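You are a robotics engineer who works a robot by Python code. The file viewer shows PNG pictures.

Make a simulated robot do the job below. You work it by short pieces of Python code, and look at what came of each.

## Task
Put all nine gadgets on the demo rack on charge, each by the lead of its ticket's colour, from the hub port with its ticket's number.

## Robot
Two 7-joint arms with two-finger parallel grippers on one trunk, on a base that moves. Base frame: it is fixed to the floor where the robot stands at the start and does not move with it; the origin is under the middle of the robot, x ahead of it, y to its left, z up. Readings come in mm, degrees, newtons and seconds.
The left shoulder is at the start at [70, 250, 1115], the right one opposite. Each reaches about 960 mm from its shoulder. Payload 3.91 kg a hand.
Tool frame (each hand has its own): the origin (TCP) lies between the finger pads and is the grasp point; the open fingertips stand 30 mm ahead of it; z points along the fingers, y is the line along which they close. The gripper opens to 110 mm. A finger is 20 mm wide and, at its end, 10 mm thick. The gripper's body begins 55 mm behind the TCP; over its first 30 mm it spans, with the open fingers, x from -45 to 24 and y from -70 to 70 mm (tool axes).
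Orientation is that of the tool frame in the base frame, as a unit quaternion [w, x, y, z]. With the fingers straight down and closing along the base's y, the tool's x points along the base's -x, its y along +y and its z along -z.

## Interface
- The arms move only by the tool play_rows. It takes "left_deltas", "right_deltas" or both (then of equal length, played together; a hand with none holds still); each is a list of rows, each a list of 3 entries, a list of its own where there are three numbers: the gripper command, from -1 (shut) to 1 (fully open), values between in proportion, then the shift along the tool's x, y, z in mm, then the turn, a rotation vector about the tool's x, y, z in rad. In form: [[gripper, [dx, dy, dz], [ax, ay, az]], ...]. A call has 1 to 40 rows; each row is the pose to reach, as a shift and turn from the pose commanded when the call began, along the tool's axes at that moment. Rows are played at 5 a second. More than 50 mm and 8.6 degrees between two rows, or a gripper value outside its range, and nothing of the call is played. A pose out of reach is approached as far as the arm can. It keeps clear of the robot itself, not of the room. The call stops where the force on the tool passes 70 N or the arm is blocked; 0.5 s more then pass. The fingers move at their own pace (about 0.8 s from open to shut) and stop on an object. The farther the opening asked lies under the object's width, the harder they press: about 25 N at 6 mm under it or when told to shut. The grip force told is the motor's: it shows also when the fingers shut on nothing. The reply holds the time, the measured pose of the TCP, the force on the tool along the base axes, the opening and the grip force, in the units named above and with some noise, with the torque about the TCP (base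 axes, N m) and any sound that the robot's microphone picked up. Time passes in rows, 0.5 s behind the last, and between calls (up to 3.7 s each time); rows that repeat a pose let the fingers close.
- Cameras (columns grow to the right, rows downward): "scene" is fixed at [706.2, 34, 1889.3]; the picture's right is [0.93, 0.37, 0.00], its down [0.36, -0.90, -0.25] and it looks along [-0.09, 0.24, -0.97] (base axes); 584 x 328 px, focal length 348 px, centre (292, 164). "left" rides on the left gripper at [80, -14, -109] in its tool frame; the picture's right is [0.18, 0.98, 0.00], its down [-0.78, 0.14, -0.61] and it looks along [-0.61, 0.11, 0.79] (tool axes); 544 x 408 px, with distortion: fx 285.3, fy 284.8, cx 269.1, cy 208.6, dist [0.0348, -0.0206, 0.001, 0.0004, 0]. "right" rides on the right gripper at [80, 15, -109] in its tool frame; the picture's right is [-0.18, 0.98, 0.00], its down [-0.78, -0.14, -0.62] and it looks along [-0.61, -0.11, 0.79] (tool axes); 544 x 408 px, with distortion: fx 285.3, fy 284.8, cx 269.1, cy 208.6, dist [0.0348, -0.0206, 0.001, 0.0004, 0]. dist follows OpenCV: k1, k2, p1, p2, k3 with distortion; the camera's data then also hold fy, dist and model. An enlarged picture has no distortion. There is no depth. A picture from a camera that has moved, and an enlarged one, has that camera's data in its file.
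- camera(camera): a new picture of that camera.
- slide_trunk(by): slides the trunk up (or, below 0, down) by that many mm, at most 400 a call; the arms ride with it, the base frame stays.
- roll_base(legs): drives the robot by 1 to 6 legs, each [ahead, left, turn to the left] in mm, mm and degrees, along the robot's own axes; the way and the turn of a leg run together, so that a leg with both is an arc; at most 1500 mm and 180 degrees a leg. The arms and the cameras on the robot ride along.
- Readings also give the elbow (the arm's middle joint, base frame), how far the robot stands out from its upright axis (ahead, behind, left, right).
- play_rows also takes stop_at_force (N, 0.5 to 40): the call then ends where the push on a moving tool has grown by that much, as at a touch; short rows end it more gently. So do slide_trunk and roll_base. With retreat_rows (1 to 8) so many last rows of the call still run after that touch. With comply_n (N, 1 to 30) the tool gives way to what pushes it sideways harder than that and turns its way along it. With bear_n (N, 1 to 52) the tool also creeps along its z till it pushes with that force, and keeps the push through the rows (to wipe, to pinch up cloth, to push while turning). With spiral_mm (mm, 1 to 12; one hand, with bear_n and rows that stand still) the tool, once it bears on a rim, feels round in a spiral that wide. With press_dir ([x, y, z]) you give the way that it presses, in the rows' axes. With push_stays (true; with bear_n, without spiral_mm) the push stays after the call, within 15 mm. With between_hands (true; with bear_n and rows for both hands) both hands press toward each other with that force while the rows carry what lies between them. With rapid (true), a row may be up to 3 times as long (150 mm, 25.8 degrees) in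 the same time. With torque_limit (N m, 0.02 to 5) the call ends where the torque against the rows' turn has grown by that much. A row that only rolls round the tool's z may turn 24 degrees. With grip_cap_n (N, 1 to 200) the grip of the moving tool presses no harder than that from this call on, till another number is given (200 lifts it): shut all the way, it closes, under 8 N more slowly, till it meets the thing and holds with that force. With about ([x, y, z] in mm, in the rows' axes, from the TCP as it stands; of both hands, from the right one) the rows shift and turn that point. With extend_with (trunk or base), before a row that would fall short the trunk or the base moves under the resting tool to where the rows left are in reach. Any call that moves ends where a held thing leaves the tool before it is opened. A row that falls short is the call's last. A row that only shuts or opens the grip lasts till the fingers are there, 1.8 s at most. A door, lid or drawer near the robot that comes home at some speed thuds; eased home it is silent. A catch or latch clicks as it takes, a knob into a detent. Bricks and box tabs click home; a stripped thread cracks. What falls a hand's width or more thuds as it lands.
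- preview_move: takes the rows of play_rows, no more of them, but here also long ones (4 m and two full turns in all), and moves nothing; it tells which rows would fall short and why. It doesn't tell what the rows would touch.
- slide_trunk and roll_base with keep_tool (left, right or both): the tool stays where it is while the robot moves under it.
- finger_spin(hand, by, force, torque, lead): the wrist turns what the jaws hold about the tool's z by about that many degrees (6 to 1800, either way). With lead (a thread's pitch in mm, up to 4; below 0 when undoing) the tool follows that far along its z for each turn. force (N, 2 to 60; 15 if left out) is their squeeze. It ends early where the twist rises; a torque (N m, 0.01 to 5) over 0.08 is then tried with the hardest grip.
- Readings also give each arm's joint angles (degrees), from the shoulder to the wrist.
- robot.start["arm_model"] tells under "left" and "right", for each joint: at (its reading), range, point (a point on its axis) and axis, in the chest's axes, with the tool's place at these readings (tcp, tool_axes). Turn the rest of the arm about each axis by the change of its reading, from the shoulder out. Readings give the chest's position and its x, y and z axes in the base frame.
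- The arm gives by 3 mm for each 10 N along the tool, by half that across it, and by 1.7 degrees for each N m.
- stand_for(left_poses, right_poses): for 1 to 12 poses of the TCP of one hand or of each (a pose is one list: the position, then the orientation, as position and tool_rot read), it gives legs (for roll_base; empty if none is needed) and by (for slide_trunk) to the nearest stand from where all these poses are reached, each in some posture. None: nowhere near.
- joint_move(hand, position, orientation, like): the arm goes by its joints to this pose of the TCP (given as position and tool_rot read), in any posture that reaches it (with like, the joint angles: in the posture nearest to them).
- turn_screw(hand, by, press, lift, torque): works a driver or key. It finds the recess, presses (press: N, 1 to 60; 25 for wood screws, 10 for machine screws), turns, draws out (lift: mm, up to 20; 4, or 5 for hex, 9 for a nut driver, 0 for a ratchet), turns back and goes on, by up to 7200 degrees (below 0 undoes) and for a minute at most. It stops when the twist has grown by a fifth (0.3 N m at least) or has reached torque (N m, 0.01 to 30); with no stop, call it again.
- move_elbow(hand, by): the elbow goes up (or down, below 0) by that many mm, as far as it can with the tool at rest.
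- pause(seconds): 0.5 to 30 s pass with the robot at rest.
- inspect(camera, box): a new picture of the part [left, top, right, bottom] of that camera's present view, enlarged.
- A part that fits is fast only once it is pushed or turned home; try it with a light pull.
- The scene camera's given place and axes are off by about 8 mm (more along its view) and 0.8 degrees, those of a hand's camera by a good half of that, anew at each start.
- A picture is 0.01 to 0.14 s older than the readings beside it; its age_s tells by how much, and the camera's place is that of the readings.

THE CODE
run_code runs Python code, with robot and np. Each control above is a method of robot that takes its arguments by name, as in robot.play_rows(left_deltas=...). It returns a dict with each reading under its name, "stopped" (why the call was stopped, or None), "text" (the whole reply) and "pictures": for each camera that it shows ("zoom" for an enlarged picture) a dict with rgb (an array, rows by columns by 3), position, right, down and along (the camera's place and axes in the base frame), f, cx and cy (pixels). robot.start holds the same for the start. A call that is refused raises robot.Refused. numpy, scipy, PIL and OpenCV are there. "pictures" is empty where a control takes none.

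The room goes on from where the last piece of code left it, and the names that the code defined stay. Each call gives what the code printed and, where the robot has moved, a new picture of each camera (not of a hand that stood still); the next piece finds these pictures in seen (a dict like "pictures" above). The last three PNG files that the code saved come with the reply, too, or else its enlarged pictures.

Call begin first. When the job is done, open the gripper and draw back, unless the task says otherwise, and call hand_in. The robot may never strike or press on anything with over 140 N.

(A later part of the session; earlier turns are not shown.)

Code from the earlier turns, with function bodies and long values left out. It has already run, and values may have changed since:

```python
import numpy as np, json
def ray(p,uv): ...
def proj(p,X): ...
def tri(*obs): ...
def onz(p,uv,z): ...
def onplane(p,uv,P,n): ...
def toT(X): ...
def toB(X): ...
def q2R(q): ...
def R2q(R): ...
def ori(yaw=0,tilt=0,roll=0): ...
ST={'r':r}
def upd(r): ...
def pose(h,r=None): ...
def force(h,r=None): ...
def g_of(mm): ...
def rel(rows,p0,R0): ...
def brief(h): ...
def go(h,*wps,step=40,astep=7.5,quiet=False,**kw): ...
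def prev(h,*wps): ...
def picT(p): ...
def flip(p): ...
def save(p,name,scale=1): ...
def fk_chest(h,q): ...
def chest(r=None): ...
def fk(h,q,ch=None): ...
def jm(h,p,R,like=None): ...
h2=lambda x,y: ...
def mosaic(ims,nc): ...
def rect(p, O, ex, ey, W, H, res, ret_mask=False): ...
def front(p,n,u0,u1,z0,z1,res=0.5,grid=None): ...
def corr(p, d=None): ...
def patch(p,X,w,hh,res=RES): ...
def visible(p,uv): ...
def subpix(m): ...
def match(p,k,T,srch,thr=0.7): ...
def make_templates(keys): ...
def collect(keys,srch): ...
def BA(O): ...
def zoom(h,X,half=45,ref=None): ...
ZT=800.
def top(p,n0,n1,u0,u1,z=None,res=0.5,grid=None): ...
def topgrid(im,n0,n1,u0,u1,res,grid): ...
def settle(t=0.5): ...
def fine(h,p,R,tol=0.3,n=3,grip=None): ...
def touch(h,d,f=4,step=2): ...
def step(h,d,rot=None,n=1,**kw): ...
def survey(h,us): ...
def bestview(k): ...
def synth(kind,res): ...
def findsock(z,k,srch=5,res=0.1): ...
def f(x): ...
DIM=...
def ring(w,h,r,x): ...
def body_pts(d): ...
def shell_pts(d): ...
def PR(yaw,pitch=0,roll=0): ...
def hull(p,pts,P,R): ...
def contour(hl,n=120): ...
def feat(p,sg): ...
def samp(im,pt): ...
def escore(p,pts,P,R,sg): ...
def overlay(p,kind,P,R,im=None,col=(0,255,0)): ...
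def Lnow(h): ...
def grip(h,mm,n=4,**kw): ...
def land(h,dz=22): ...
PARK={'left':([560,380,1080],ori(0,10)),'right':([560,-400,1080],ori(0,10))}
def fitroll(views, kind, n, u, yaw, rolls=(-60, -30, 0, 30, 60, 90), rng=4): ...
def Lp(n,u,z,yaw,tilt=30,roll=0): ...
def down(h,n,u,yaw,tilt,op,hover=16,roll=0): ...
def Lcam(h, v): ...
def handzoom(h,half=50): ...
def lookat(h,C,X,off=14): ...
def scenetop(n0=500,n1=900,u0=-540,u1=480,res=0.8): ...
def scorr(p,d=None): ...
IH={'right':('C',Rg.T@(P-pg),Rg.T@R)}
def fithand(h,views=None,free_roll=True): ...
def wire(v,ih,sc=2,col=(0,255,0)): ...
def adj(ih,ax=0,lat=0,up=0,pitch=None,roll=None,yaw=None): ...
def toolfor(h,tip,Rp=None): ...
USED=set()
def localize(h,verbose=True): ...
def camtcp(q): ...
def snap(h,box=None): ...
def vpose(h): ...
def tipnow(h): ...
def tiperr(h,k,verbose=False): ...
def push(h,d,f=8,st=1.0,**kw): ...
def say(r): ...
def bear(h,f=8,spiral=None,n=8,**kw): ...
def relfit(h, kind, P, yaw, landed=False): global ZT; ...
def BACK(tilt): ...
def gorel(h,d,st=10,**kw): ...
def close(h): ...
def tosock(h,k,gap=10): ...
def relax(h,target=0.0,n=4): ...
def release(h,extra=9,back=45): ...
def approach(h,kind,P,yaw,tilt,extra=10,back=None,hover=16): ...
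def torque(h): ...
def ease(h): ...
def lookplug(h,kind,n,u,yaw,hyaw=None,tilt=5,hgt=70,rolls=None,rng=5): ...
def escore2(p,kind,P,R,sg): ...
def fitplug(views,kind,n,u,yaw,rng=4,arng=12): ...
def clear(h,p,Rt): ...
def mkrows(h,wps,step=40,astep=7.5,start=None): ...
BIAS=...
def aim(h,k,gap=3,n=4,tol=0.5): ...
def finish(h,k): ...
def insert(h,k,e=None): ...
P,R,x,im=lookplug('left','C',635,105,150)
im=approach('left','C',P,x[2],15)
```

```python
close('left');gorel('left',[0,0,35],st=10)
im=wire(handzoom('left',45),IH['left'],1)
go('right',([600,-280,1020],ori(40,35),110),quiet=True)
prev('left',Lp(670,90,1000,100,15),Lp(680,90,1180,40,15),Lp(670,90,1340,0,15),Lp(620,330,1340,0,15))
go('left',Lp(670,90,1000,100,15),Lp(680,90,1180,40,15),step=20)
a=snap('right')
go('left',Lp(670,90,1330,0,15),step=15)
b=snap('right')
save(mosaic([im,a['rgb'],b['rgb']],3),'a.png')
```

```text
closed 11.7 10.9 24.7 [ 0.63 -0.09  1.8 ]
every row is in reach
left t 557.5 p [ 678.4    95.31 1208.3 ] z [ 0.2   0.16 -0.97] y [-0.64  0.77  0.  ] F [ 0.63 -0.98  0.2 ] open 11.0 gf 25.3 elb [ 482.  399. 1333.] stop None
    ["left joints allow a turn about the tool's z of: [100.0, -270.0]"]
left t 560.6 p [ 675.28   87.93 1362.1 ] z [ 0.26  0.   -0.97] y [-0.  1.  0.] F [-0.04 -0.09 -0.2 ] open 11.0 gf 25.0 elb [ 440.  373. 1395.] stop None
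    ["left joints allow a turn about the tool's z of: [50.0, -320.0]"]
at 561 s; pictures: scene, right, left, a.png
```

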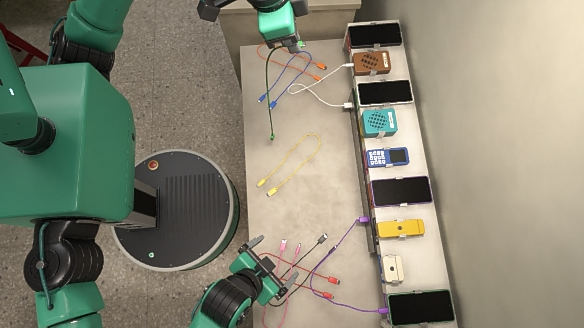

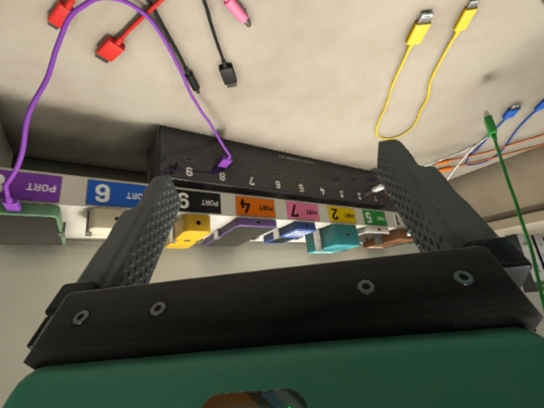

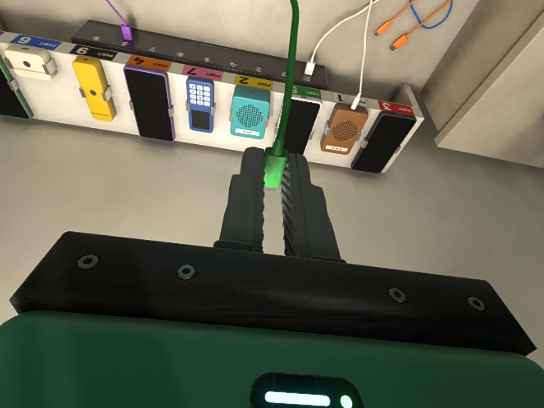

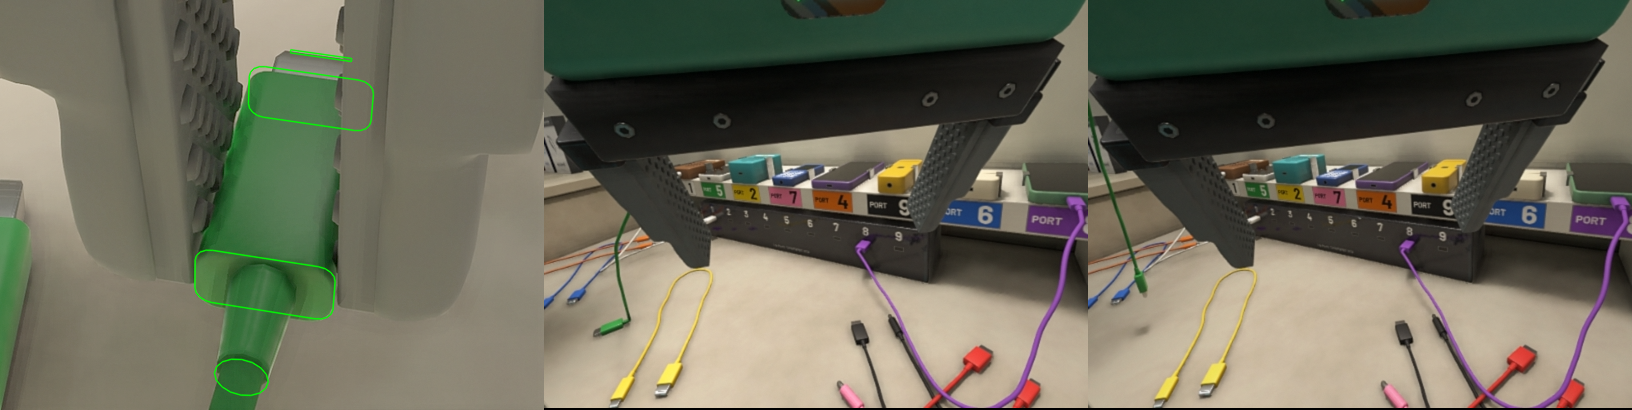

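```python
go('left',Lp(640,350,1360,0,15),step=12)
go('right',([620,-180,1000],ori(-30,10)),([620,-80,980],ori(-135,5)))
P,R,x,im=lookplug('right','A',598,-74,-143)
save(im,'a.png')
```

```text
left t 566.8 p [ 639.88  352.19 1391.7 ] z [ 0.26  0.   -0.97] y [-0.  1.  0.] F [ 0.27  0.98 -0.1 ] open 11.0 gf 25.0 elb [ 339.  528. 1363.] stop None
    ["left joints allow a turn about the tool's z of: [20.0, -330.0]"]
right t 573.0 p [621.4  -77.29 978.9 ] z [-0.06 -0.06 -1.  ] y [ 0.71 -0.71  0.  ] F [-0.13 -0.94 -0.2 ] open 110.0 gf 0.1 elb [ 533. -429. 1161.] stop None
    ["right joints allow a turn about the tool's z of: [140.0, -200.0]"]
fit [ 601.36  -71.76 -147.23]
at 574 s; pictures: scene, right, left, a.png
```

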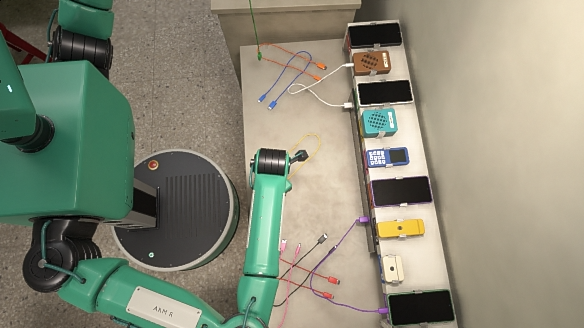

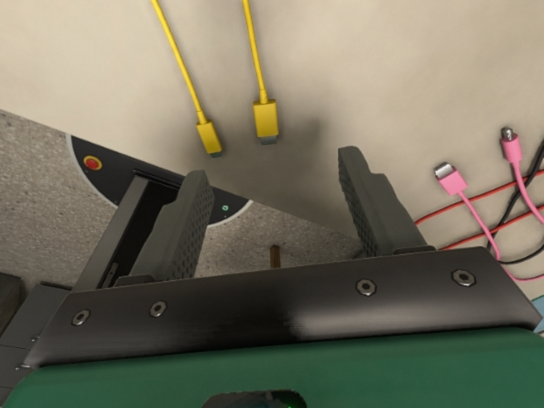

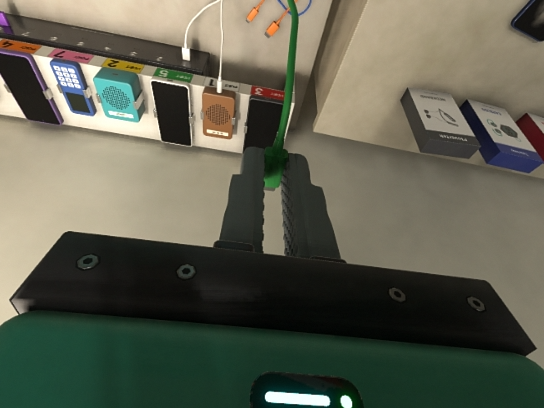

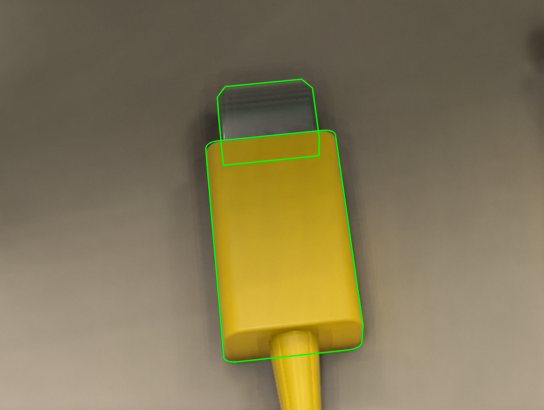

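```python
im=approach('right','A',P,x[2],30)
close('right');gorel('right',[0,0,35],st=10)
save(np.hstack([im,wire(handzoom('right',45),IH['right'],1)]),'a.png')
```

```text
hover [17.48  1.14 -0.05]
landed True [609.84 -65.43 800.02] L(cam) [608.99 -67.7  799.24] e [20.78 -1.18 -0.16] want 19.6
closed 15.6 15.0 24.5 [-0.22 -0.    0.8 ]
at 583 s; pictures: scene, right, a.png
```

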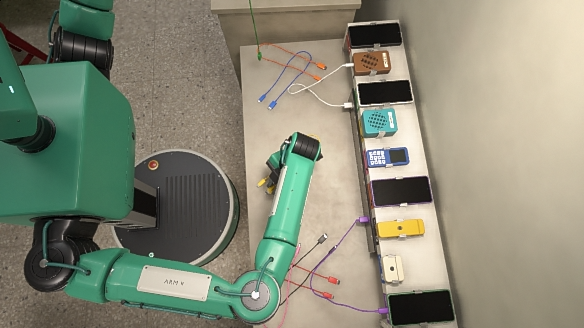

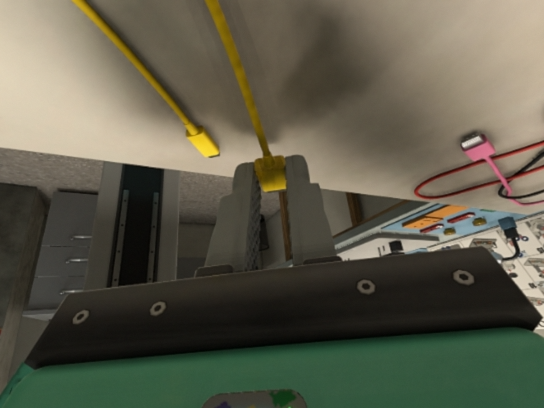

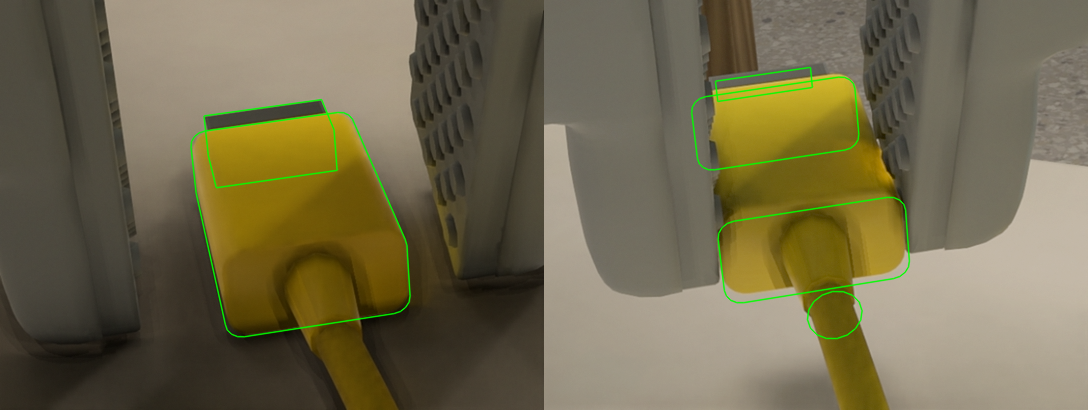

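```python
IH['right']=adj(IH['right'],up=0.3)
go('right',Lp(660,-100,900,-95),Lp(750,-40,950,-45),Lp(780,80,930,-5),Lp(790,129,880,0),step=15,quiet=True)
tosock('right','hp2')
e=aim('right','hp2')
save(wire(handzoom('right',45),IH['right'],1),'a.png')
```

```text
aim err [-10.02   1.62   0.85]
 aim err [-3.53  1.88  0.97]
 aim err [-2.71 -0.29 -0.41]
 aim err [-2.79 -0.04  1.41]
at 594 s; pictures: scene, right, a.png
```

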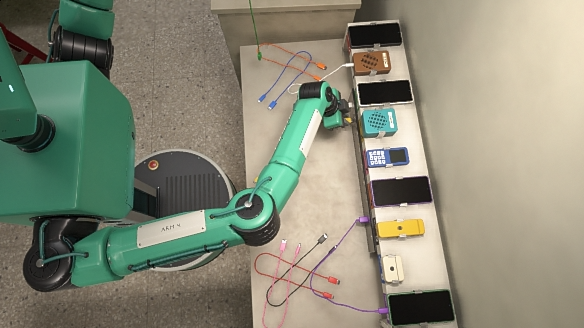

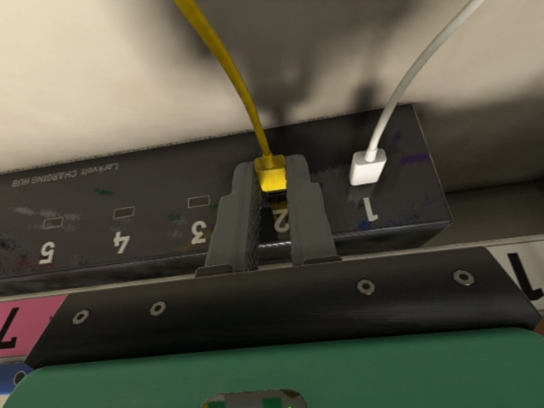

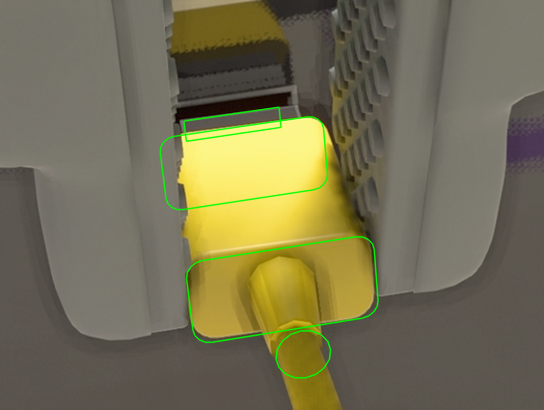

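```python
step('right',[0.3,0.1,-0.45],n=3);print(tiperr('right','hp2'))
save(finish('right','hp2'),'a.png')
```

```text
[-2.59 -0.08  1.04]
   ["stopped in row 10 (right hand): the force on the tool changed by as much as was asked; the commanded pose now lies on the row's line, as far along as the tool got"]
  F [-0.36 -0.94  1.  ] open 15.0
 after feed [1.45 0.35 0.71] [ 0.98 -0.04  0.8 ]
   ['heard: snap']
  F [-14.58  -2.57   1.4 ] open 15.0
 after press [7.89 0.7  0.75] snap True
at 601 s; pictures: scene, right, a.png
```

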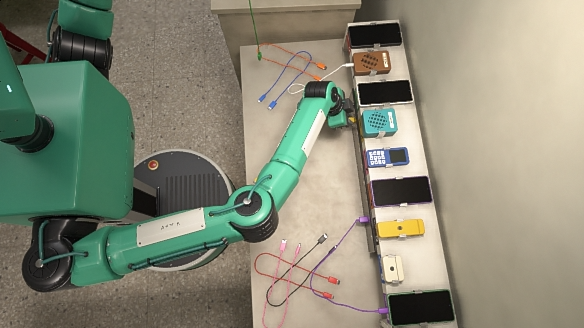

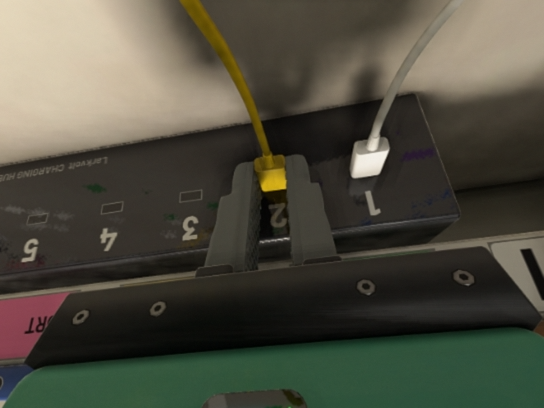

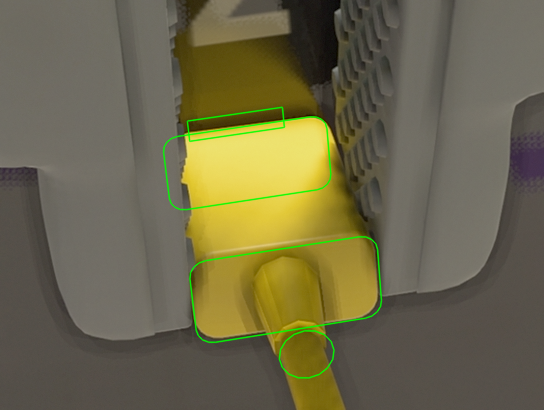

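```python
r=bear('right',18,n=8);print(tiperr('right','hp2'))
ease('right');release('right');USED.add('hp2')
go('right',([760,60,950],ori(25,20),110),quiet=True);settle()
save(zoom('right',[865,150,849],70),'a.png',2)
go('right',([700,-50,1020],ori(0,15)),([560,-400,1080],ori(0,10)),quiet=True)
save(scenetop(),'b.png')
```

```text
F [-18.11  -3.6    0.9 ] open 15.0
[8.22 0.56 0.65]
  eased [-9.62  0.21  1.1 ]
at 612 s; pictures: scene, right, a.png, b.png
```

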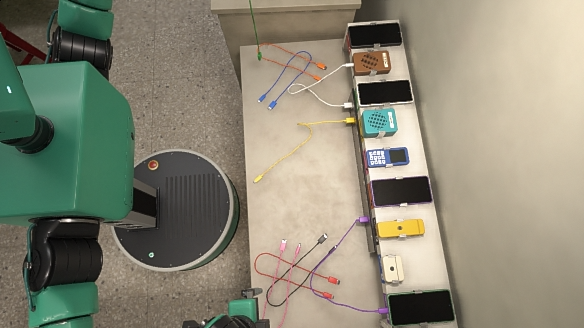

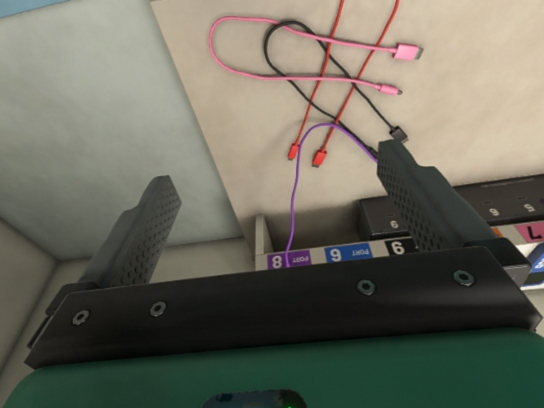

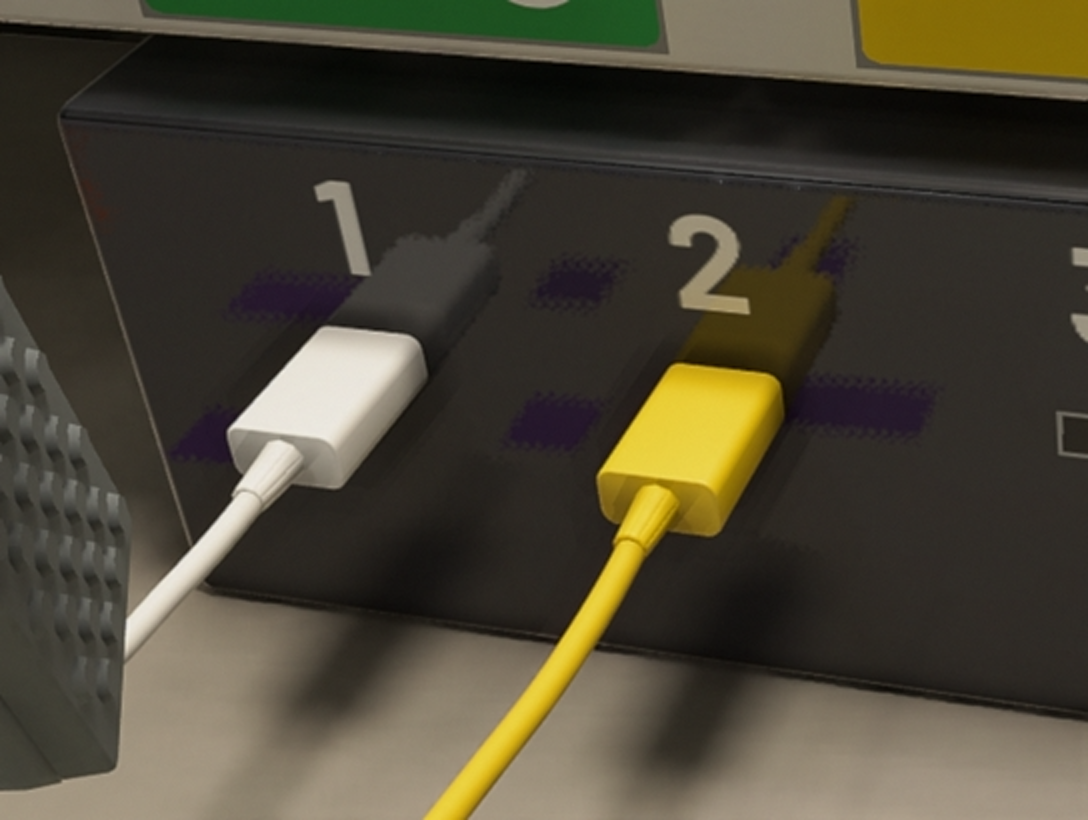

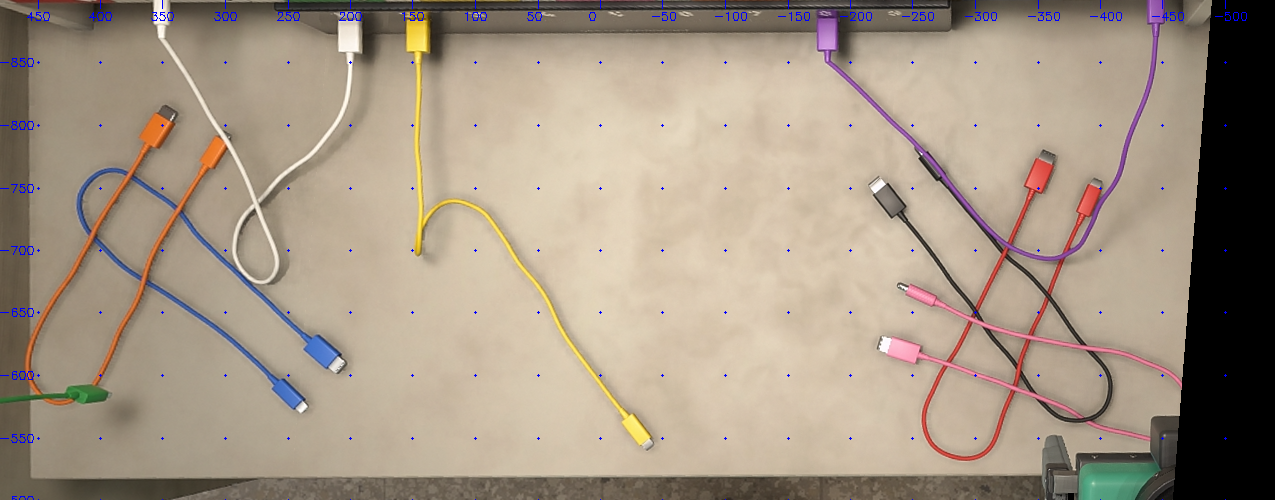

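```python
go('left',Lp(735,-120,1350,0,15),step=15,quiet=True);settle(2)
go('left',Lp(738,-110,1275,0,15),Lp(745,-30,1225,0,15),Lp(755,80,1120,0,15),Lp(780,150,1010,0,15),Lp(800,169,950,0,15),step=14)
tosock('left','sgreen')
e=aim('left','sgreen')
save(wire(handzoom('left',45),IH['left'],1),'a.png')
```

```text
left t 631.5 p [801.48 169.82 981.3 ] z [ 0.26 -0.   -0.97] y [-0.  1. -0.] F [-1.16  0.13 -0.2 ] open 10.9 gf 24.5 elb [ 503.  433. 1256.] stop None
    ["left joints allow a turn about the tool's z of: [40.0, -300.0]"]
 aim err [-9.06  0.53 -0.07]
 aim err [-2.79 -0.04  1.2 ]
 aim err [-2.58 -0.97 -0.8 ]
 aim err [-3.17  0.25 -0.66]
at 635 s; pictures: scene, left, a.png
```

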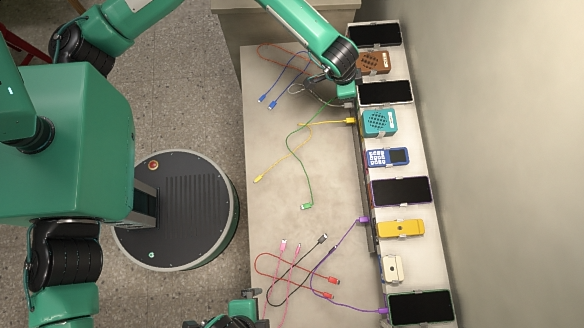

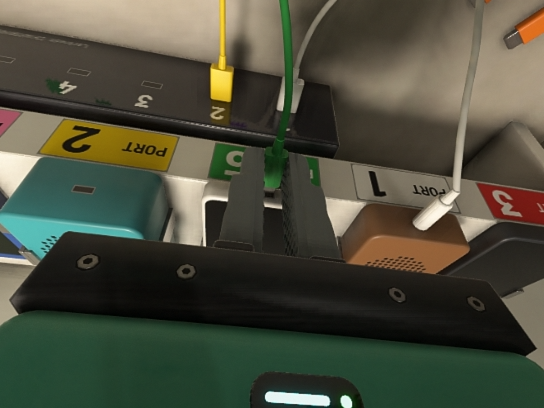

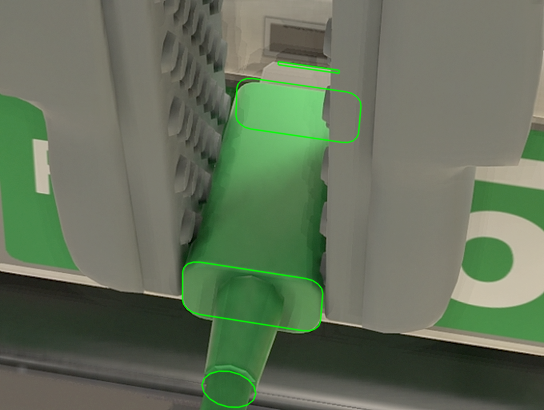

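```python
def insert(h,k,e=None):
    kind=IH[h][0];Ls=DIM[kind]['Ls'];e=tiperr(h,k) if e is None else e
    r=push(h,-e[0]+5,f=6,st=0.8);settle(.5);e=tiperr(h,k);F=force(h);print(' after feed',e,F)
    snapd='snap' in r['text']
    if e[0]<1.0 and not snapd: print('NOT IN');return False
    if np.abs(F[1:]).max()>2: step(h,np.r_[0,np.clip(F[1:]*0.15,-.7,.7)],n=2)
    for f in ((16,19) if kind=='A' else (13,16)):
        r=bear(h,f,n=14);snapd|='snap' in r['text'];e=tiperr(h,k);print(' after press',e,'snap',snapd)
        if (snapd and e[0]>Ls-0.6) or e[0]<2.5: break
    return snapd and e[0]>Ls-1.2
step('left',[0.3,0,0.4],n=3);print(tiperr('left','sgreen'))
save(finish('left','sgreen'),'a.png')
```

```text
[-2.84  0.42  0.5 ]
   ["stopped in row 10 (left hand): the force on the tool changed by as much as was asked; the commanded pose now lies on the row's line, as far along as the tool got"]
  F [-1.61  0.13  3.2 ] open 10.9
 after feed [ 2.26 -0.4   0.02] [-1.92  0.18  2.1 ]
   ['heard: snap']
  F [-11.99   0.84   4.1 ] open 10.9
 after press [ 7.41 -0.28 -0.16] snap True
  eased [-7.38  0.66  5.9 ]
DONE sgreen
at 647 s; pictures: scene, left, a.png
```

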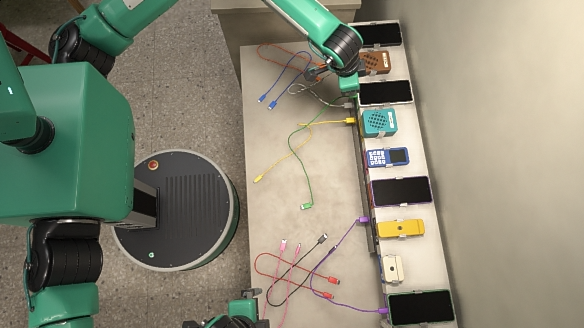

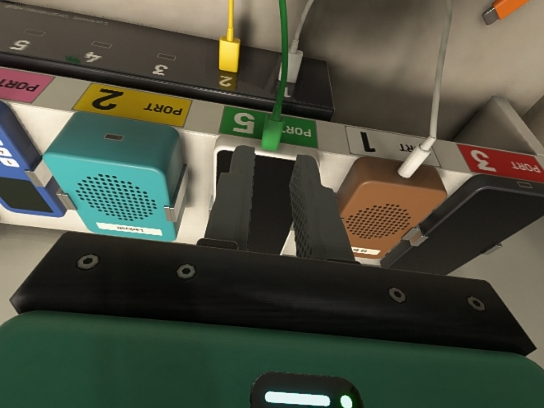

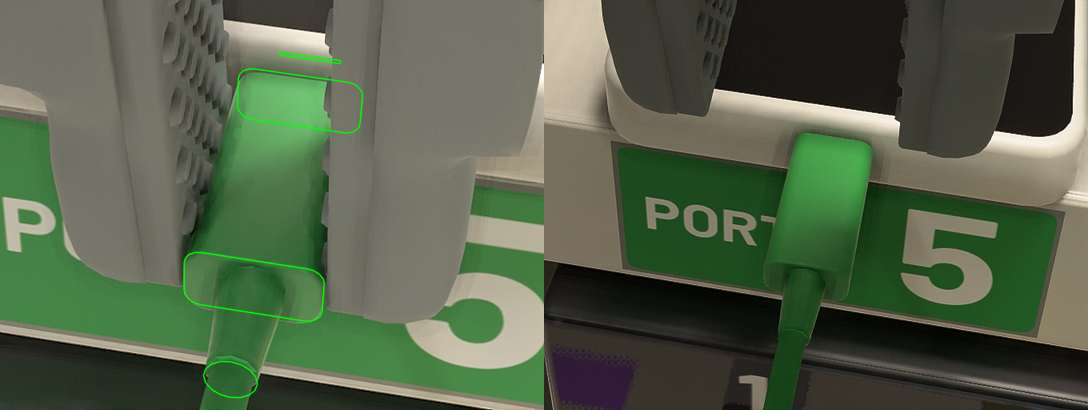

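```python
BIAS[('left','C')]=(0,0.1)
go('left',([760,220,1080],ori(0,10)),PARK['left']+(110,),quiet=True)
z=scorr(snap('scene',[270,170,350,230]));save(top(z,620,760,-200,-40,res=0.25,grid=20),'a.png')
```

```text
at 649 s; pictures: scene, left, a.png
```

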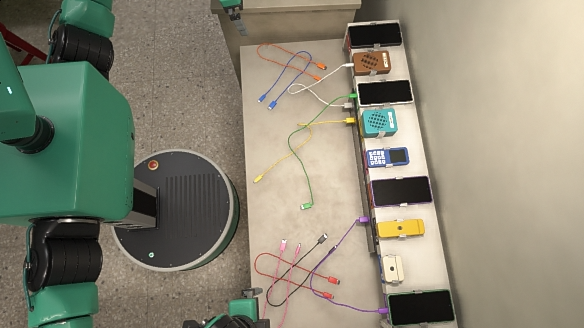

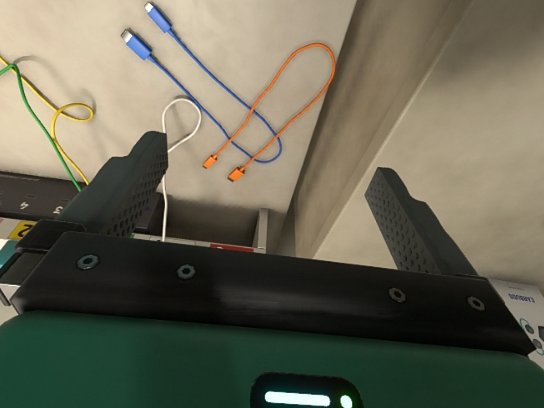

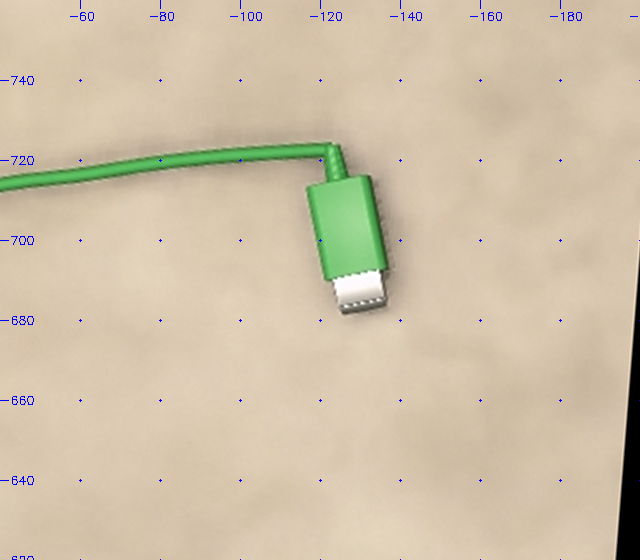

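```python
go('right',([660,-200,1020],ori(-60,5)),([700,-130,1000],ori(-165,5)),quiet=True)
P,R,x,im=lookplug('right','A',703,-127,-170)
im2=approach('right','A',P,x[2],5,back=21)
save(np.hstack([im,im2]),'a.png')
```

```text
fit [ 703.28 -124.5  -169.16]
hover [21.56 -4.34  0.15]
landed True [ 711.86 -119.48  799.74] L(cam) [ 710.66 -122.43  798.48] e [20.69  1.79  0.33] want 21
at 660 s; pictures: scene, right, a.png
```

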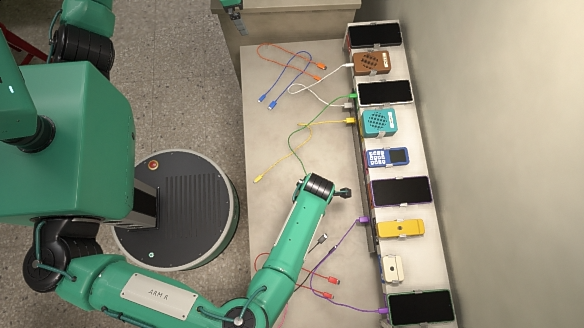

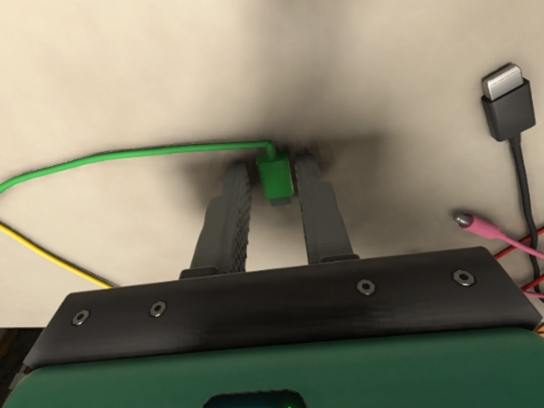

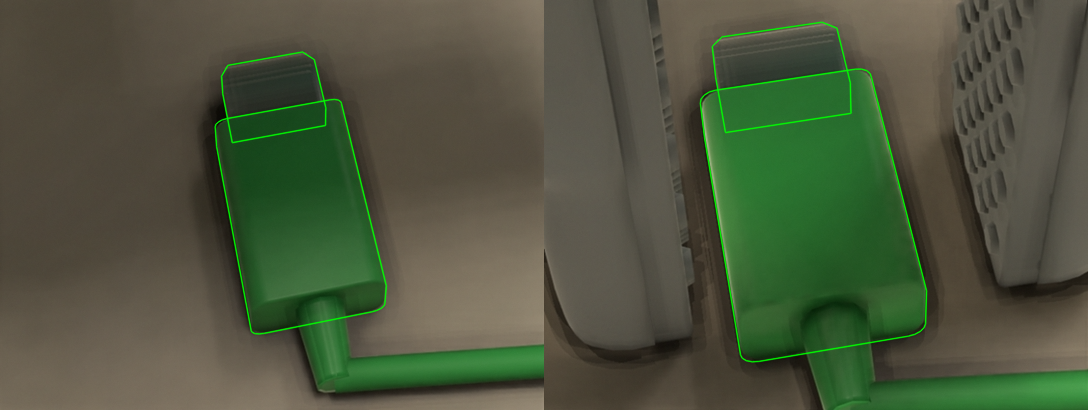

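```python
def setdown(h,n,u,yaw,tilt,extra=10):
    p,Rt=Lp(n,u,ZT+7,yaw,tilt);go(h,(p,Rt),(p,Rt),step=10,quiet=True)
    r=gorel(h,[0,0,-11],st=1.2,stop_at_force=3.5);print('set down',bool(r['stopped']),Lnow(h))
    p,Rt=vpose(h);Pn=p+Rt@IH[h][1];grip(h,DIM[IH[h][0]]['w']+extra,n=4);gorel(h,[0,0,25],st=9);return Pn
close('right');gorel('right',[0,0,20],st=10)
go('right',Lp(720,-120,825,-100,5),Lp(740,-105,820,-30,5),step=10,quiet=True)
Pn=setdown('right',740,-105,-30,5)
z=zoom('right',Pn-[10,-6,0]);P,R,x=fitplug([z],'A',Pn[0]-10.4,Pn[1]+6,-30);im=overlay(z,'A',P,R)
im2=approach('right','A',P,x[2],30)
save(np.hstack([im,im2]),'a.png')
```

```text
closed 15.7 14.8 25.0 [0.45 0.45 0.  ]
set down True [ 741.3  -103.8   799.65]
hover [18.31  0.37 -0.48]
landed True [ 745.78 -101.23  799.45] L(cam) [ 745.4  -100.23  800.14] e [21.36 -0.34 -0.31] want 19.6
at 680 s; pictures: scene, right, a.png
```

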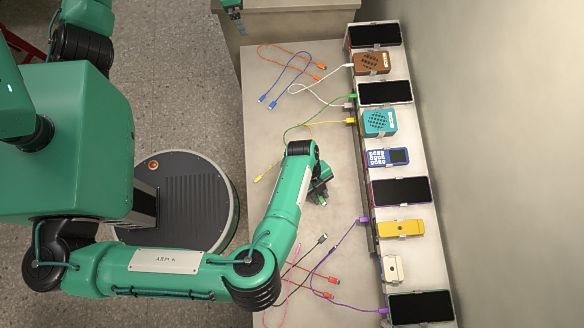

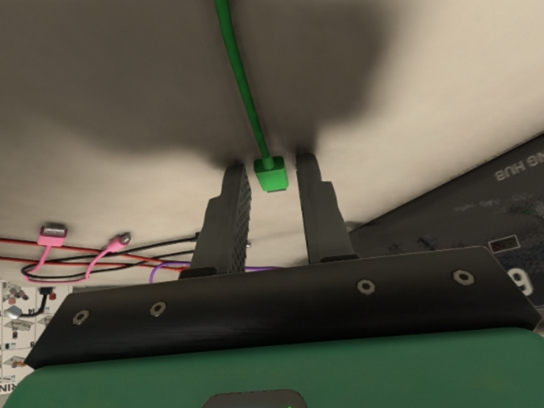

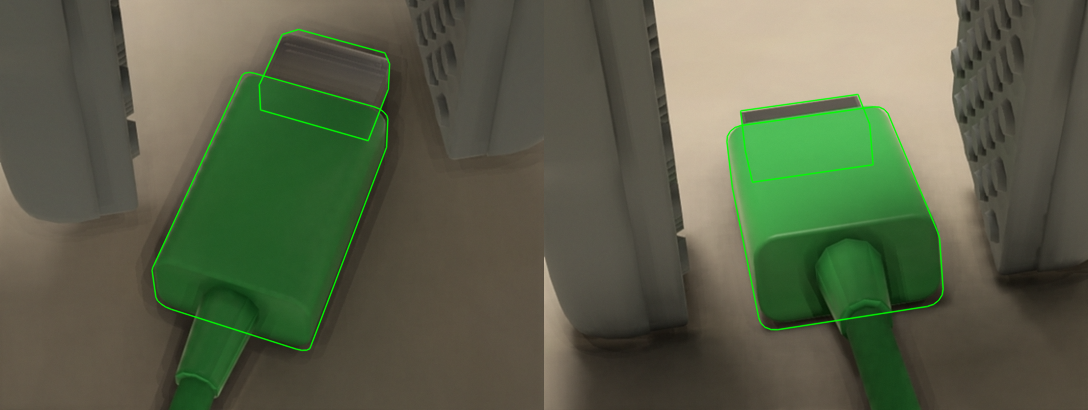

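```python
close('right');gorel('right',[0,0,40],st=10)
save(wire(handzoom('right',45),IH['right'],2),'a.png')
```

```text
closed 15.5 14.8 24.8 [ 0.58 -0.18  0.3 ]
at 684 s; pictures: scene, right, a.png
```

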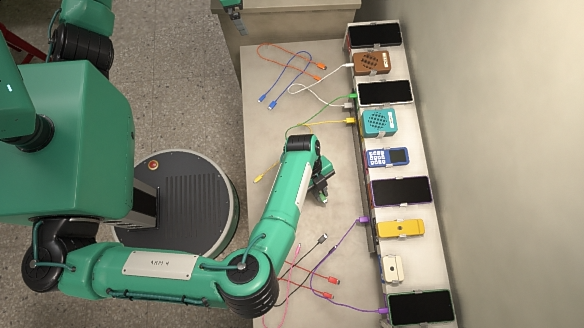

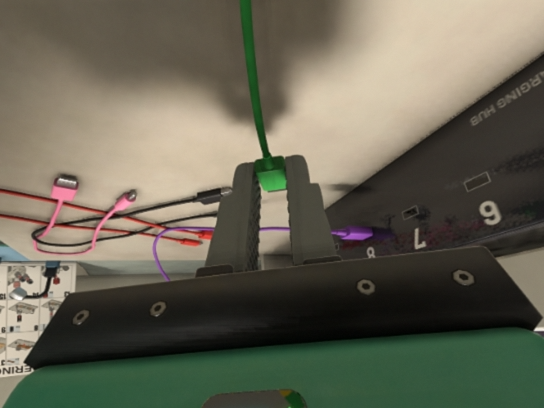

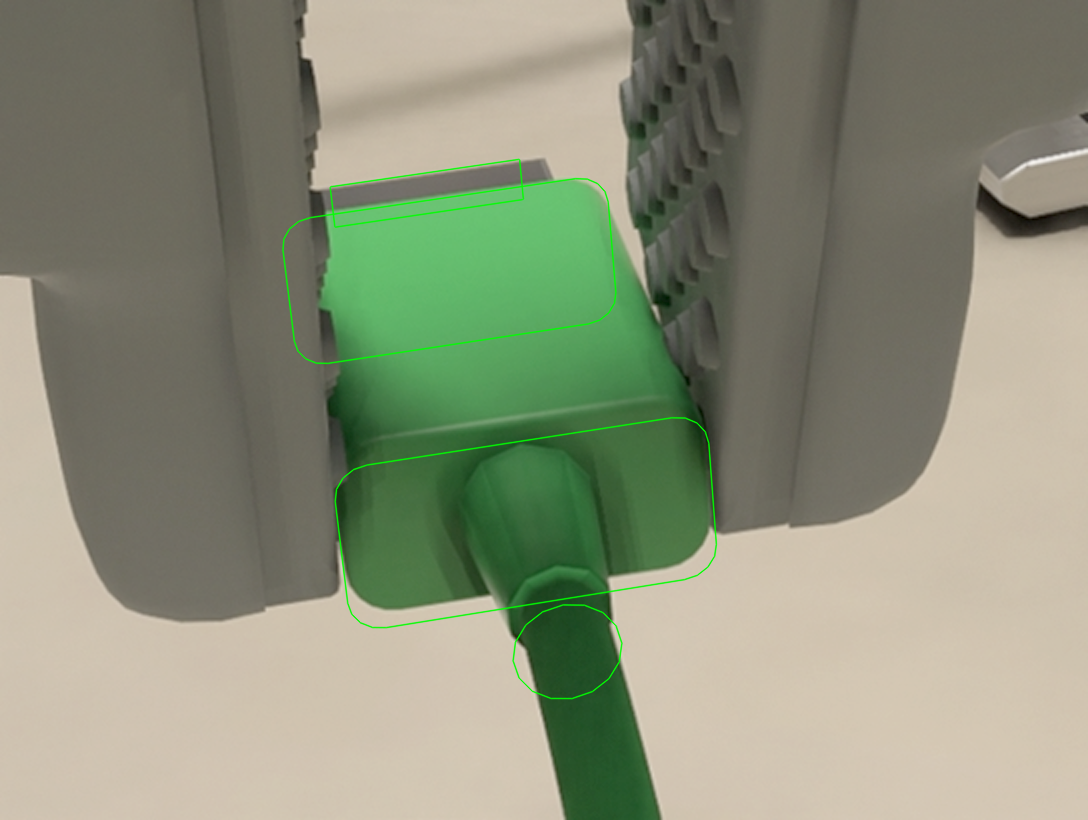

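```python
def adj(ih,ax=0,lat=0,up=0,pitch=0,roll=0,yaw=0):
    kind,t,Q=ih;Qn=Q@PR(yaw,pitch,roll)
    return kind,t-Q[:,0]*14+Q@np.array([ax,lat,up],float)+Qn[:,0]*14,Qn
IH['right']=adj(IH['right'],up=0.6,pitch=-2.4)
def aim(h,k,gap=3,n=5,tol=0.55):
    bias=BIAS[(h,IH[h][0])]
    for i in range(n):
        e=tiperr(h,k);print(' aim err',e)
        d=np.array([-gap,bias[0],bias[1]])-e
        if np.abs(d[1:]).max()<tol and abs(d[0])<1.8: break
        if i<n-1: step(h,np.r_[d[0],np.where(np.abs(d[1:])<1.6,0.5,0.7)*d[1:]],n=3)
    return e
go('right',Lp(780,-50,860,-10),step=15,quiet=True)
tosock('right','hp5');e=aim('right','hp5')
save(wire(handzoom('right',45),IH['right'],1),'a.png')
```

```text
aim err [-9.4   1.49 -0.23]
 aim err [-3.17  1.77  1.11]
 aim err [-3.4   0.6   1.22]
 aim err [-3.57 -0.4   0.08]
 aim err [-2.63 -0.59 -0.04]
at 691 s; pictures: scene, right, a.png
```

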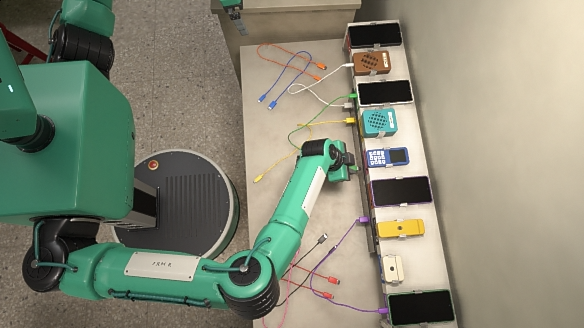

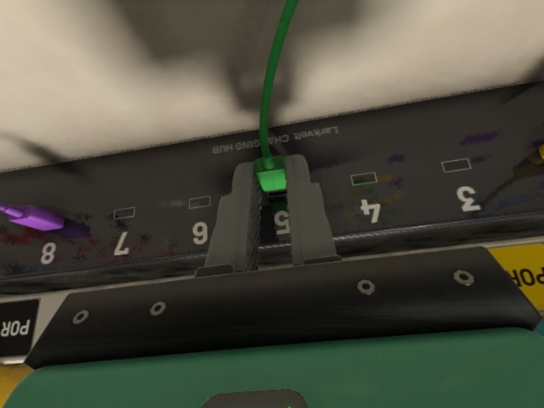

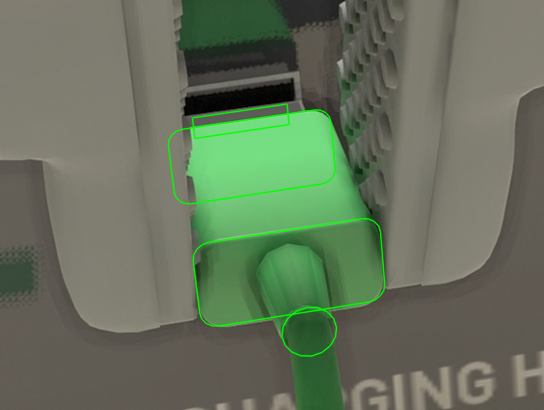

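```python
step('right',[0,0.3,0.15],n=2)
im=finish('right','hp5');save(im,'a.png')
if 'hp5' in USED:
    go('right',([720,-80,1020],ori(0,15)),([500,-420,1080],ori(0,10),110),quiet=True)
    save(scenetop(),'b.png')
```

```text
["stopped in row 10 (right hand): the force on the tool changed by as much as was asked; the commanded pose now lies on the row's line, as far along as the tool got"]
  F [ 0.09  0.4  -0.7 ] open 14.8
 after feed [ 2.24 -0.09  0.49] [ 0.63 -0.31  0.3 ]
   ['heard: snap']
  F [-16.41  -2.21   0.9 ] open 14.8
 after press [8.52 0.45 0.4 ] snap True
  eased [-10.28  -1.58   1.8 ]
DONE hp5
at 705 s; pictures: scene, right, a.png, b.png
```

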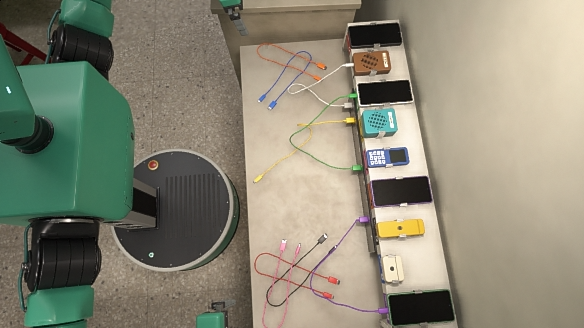

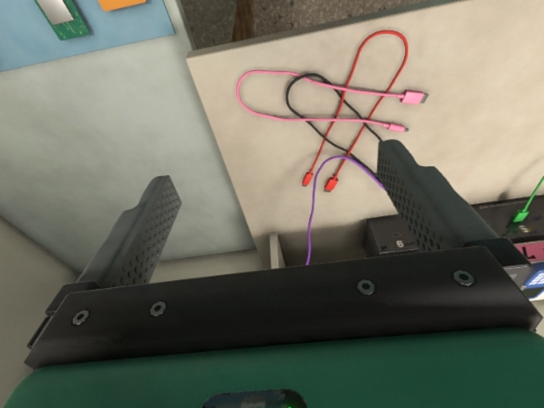

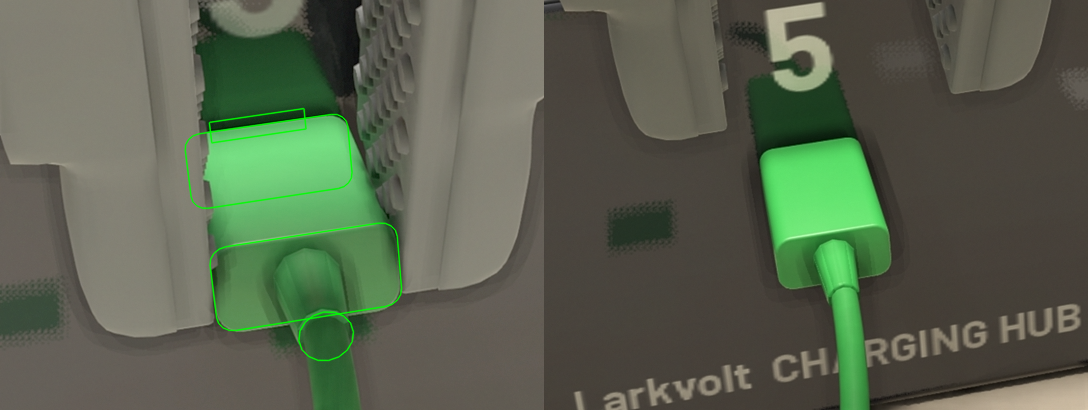

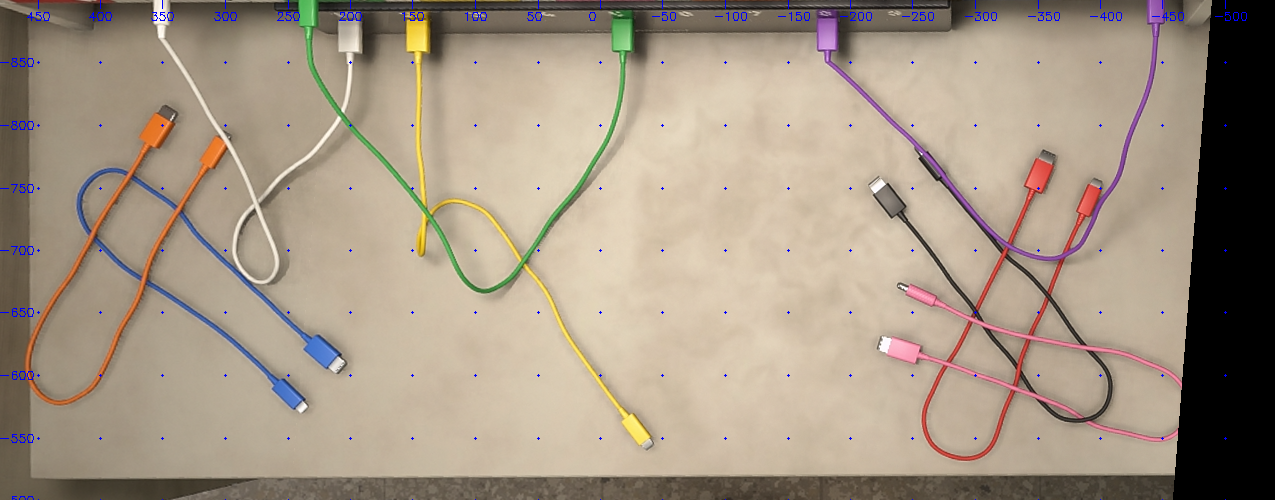

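```python
go('right',([640,-300,1000],ori(30,8)),quiet=True)
prev('right',Lp(655,-270,870,72,5),Lp(660,-262,800,72,15))
P,R,x,im=lookplug('right','B',663,-254,72,hyaw=50)
save(im,'a.png');print(ST['r']['right_joint angles'])
```

```text
right hand would fall short: row 1, 2, 3 (row 1: joint 7 at its end (1 is at the shoulder); short by 16.0 mm and 6.0 degrees; another posture of the arm reaches the last pose; with extend_with the robot looks for a place from which the rows are in reach)
fit [ 662.18 -252.55   64.99]
[103.7, 53.3, -113.2, 111.6, -88.4, 71.0, -172.5]
at 708 s; pictures: scene, right, a.png
```

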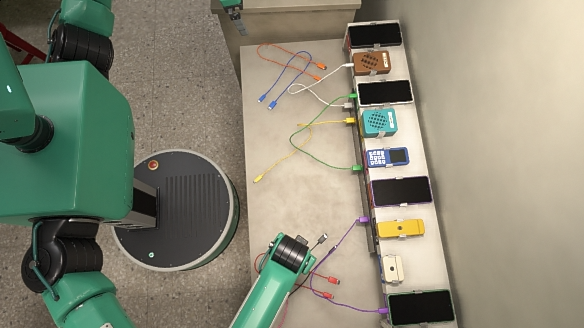

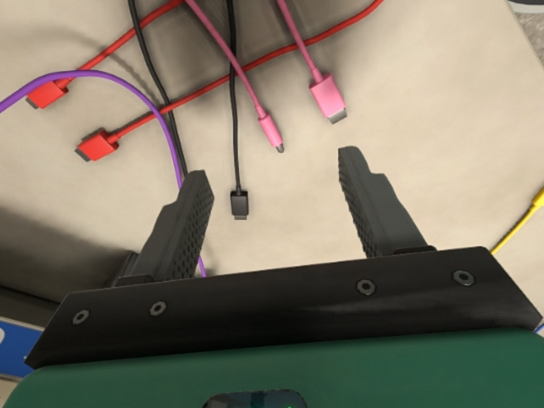

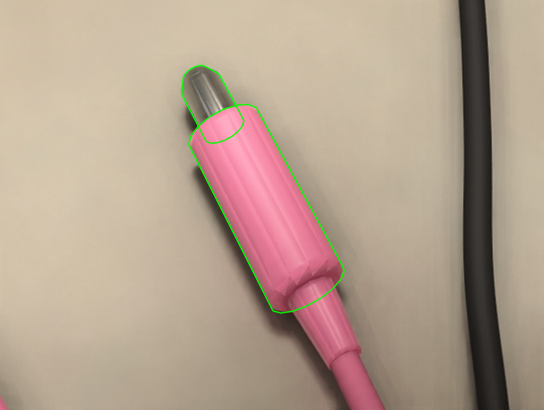

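```python
c=P-R[:,0]*20
prev('right',Lp(c[0],c[1],800,52,20))
p,Rt=Lp(c[0],c[1],830,52,20);go('right',(p,Rt,26),quiet=True)
p,Rt=Lp(c[0],c[1],807,52,20);go('right',(p,Rt,26),(p,Rt),step=10)
r=gorel('right',[0,0,-11],st=1.2,stop_at_force=3.5);print(Lnow('right'))
v0=handzoom('right',50)
close('right');gorel('right',[0,0,30],st=10)
save(np.hstack([v0['rgb'],handzoom('right',50)['rgb']]),'a.png')
```

```text
right hand would fall short: row 1 (row 1: joint 7 at its end (1 is at the shoulder); short by 57.0 mm and 14.0 degrees; another posture of the arm reaches the last pose; with extend_with the robot looks for a place from which the rows are in reach)
right t 709.4 p [ 654.57 -259.31  898.1 ] z [ 0.08  0.07 -0.99] y [-0.76  0.65 -0.02] F [-0.27  0.58 -0.7 ] open 25.6 gf 0.0 elb [ 420. -564. 1170.] stop None
    ['right hand out of reach, approached as far as the arm can: row 1 (row 1: joint 7 at its end (1 is at the shoulder); short by 5.0 mm and 1.0 degrees)', "right joints allow a turn about the tool's z of: [340.0, 0.0]"]
[ 651.45 -265.07  855.9 ]
closed 0.0 0.0 7.7 [-0.85  0.09  0.  ]
at 716 s; pictures: scene, right, a.png
```

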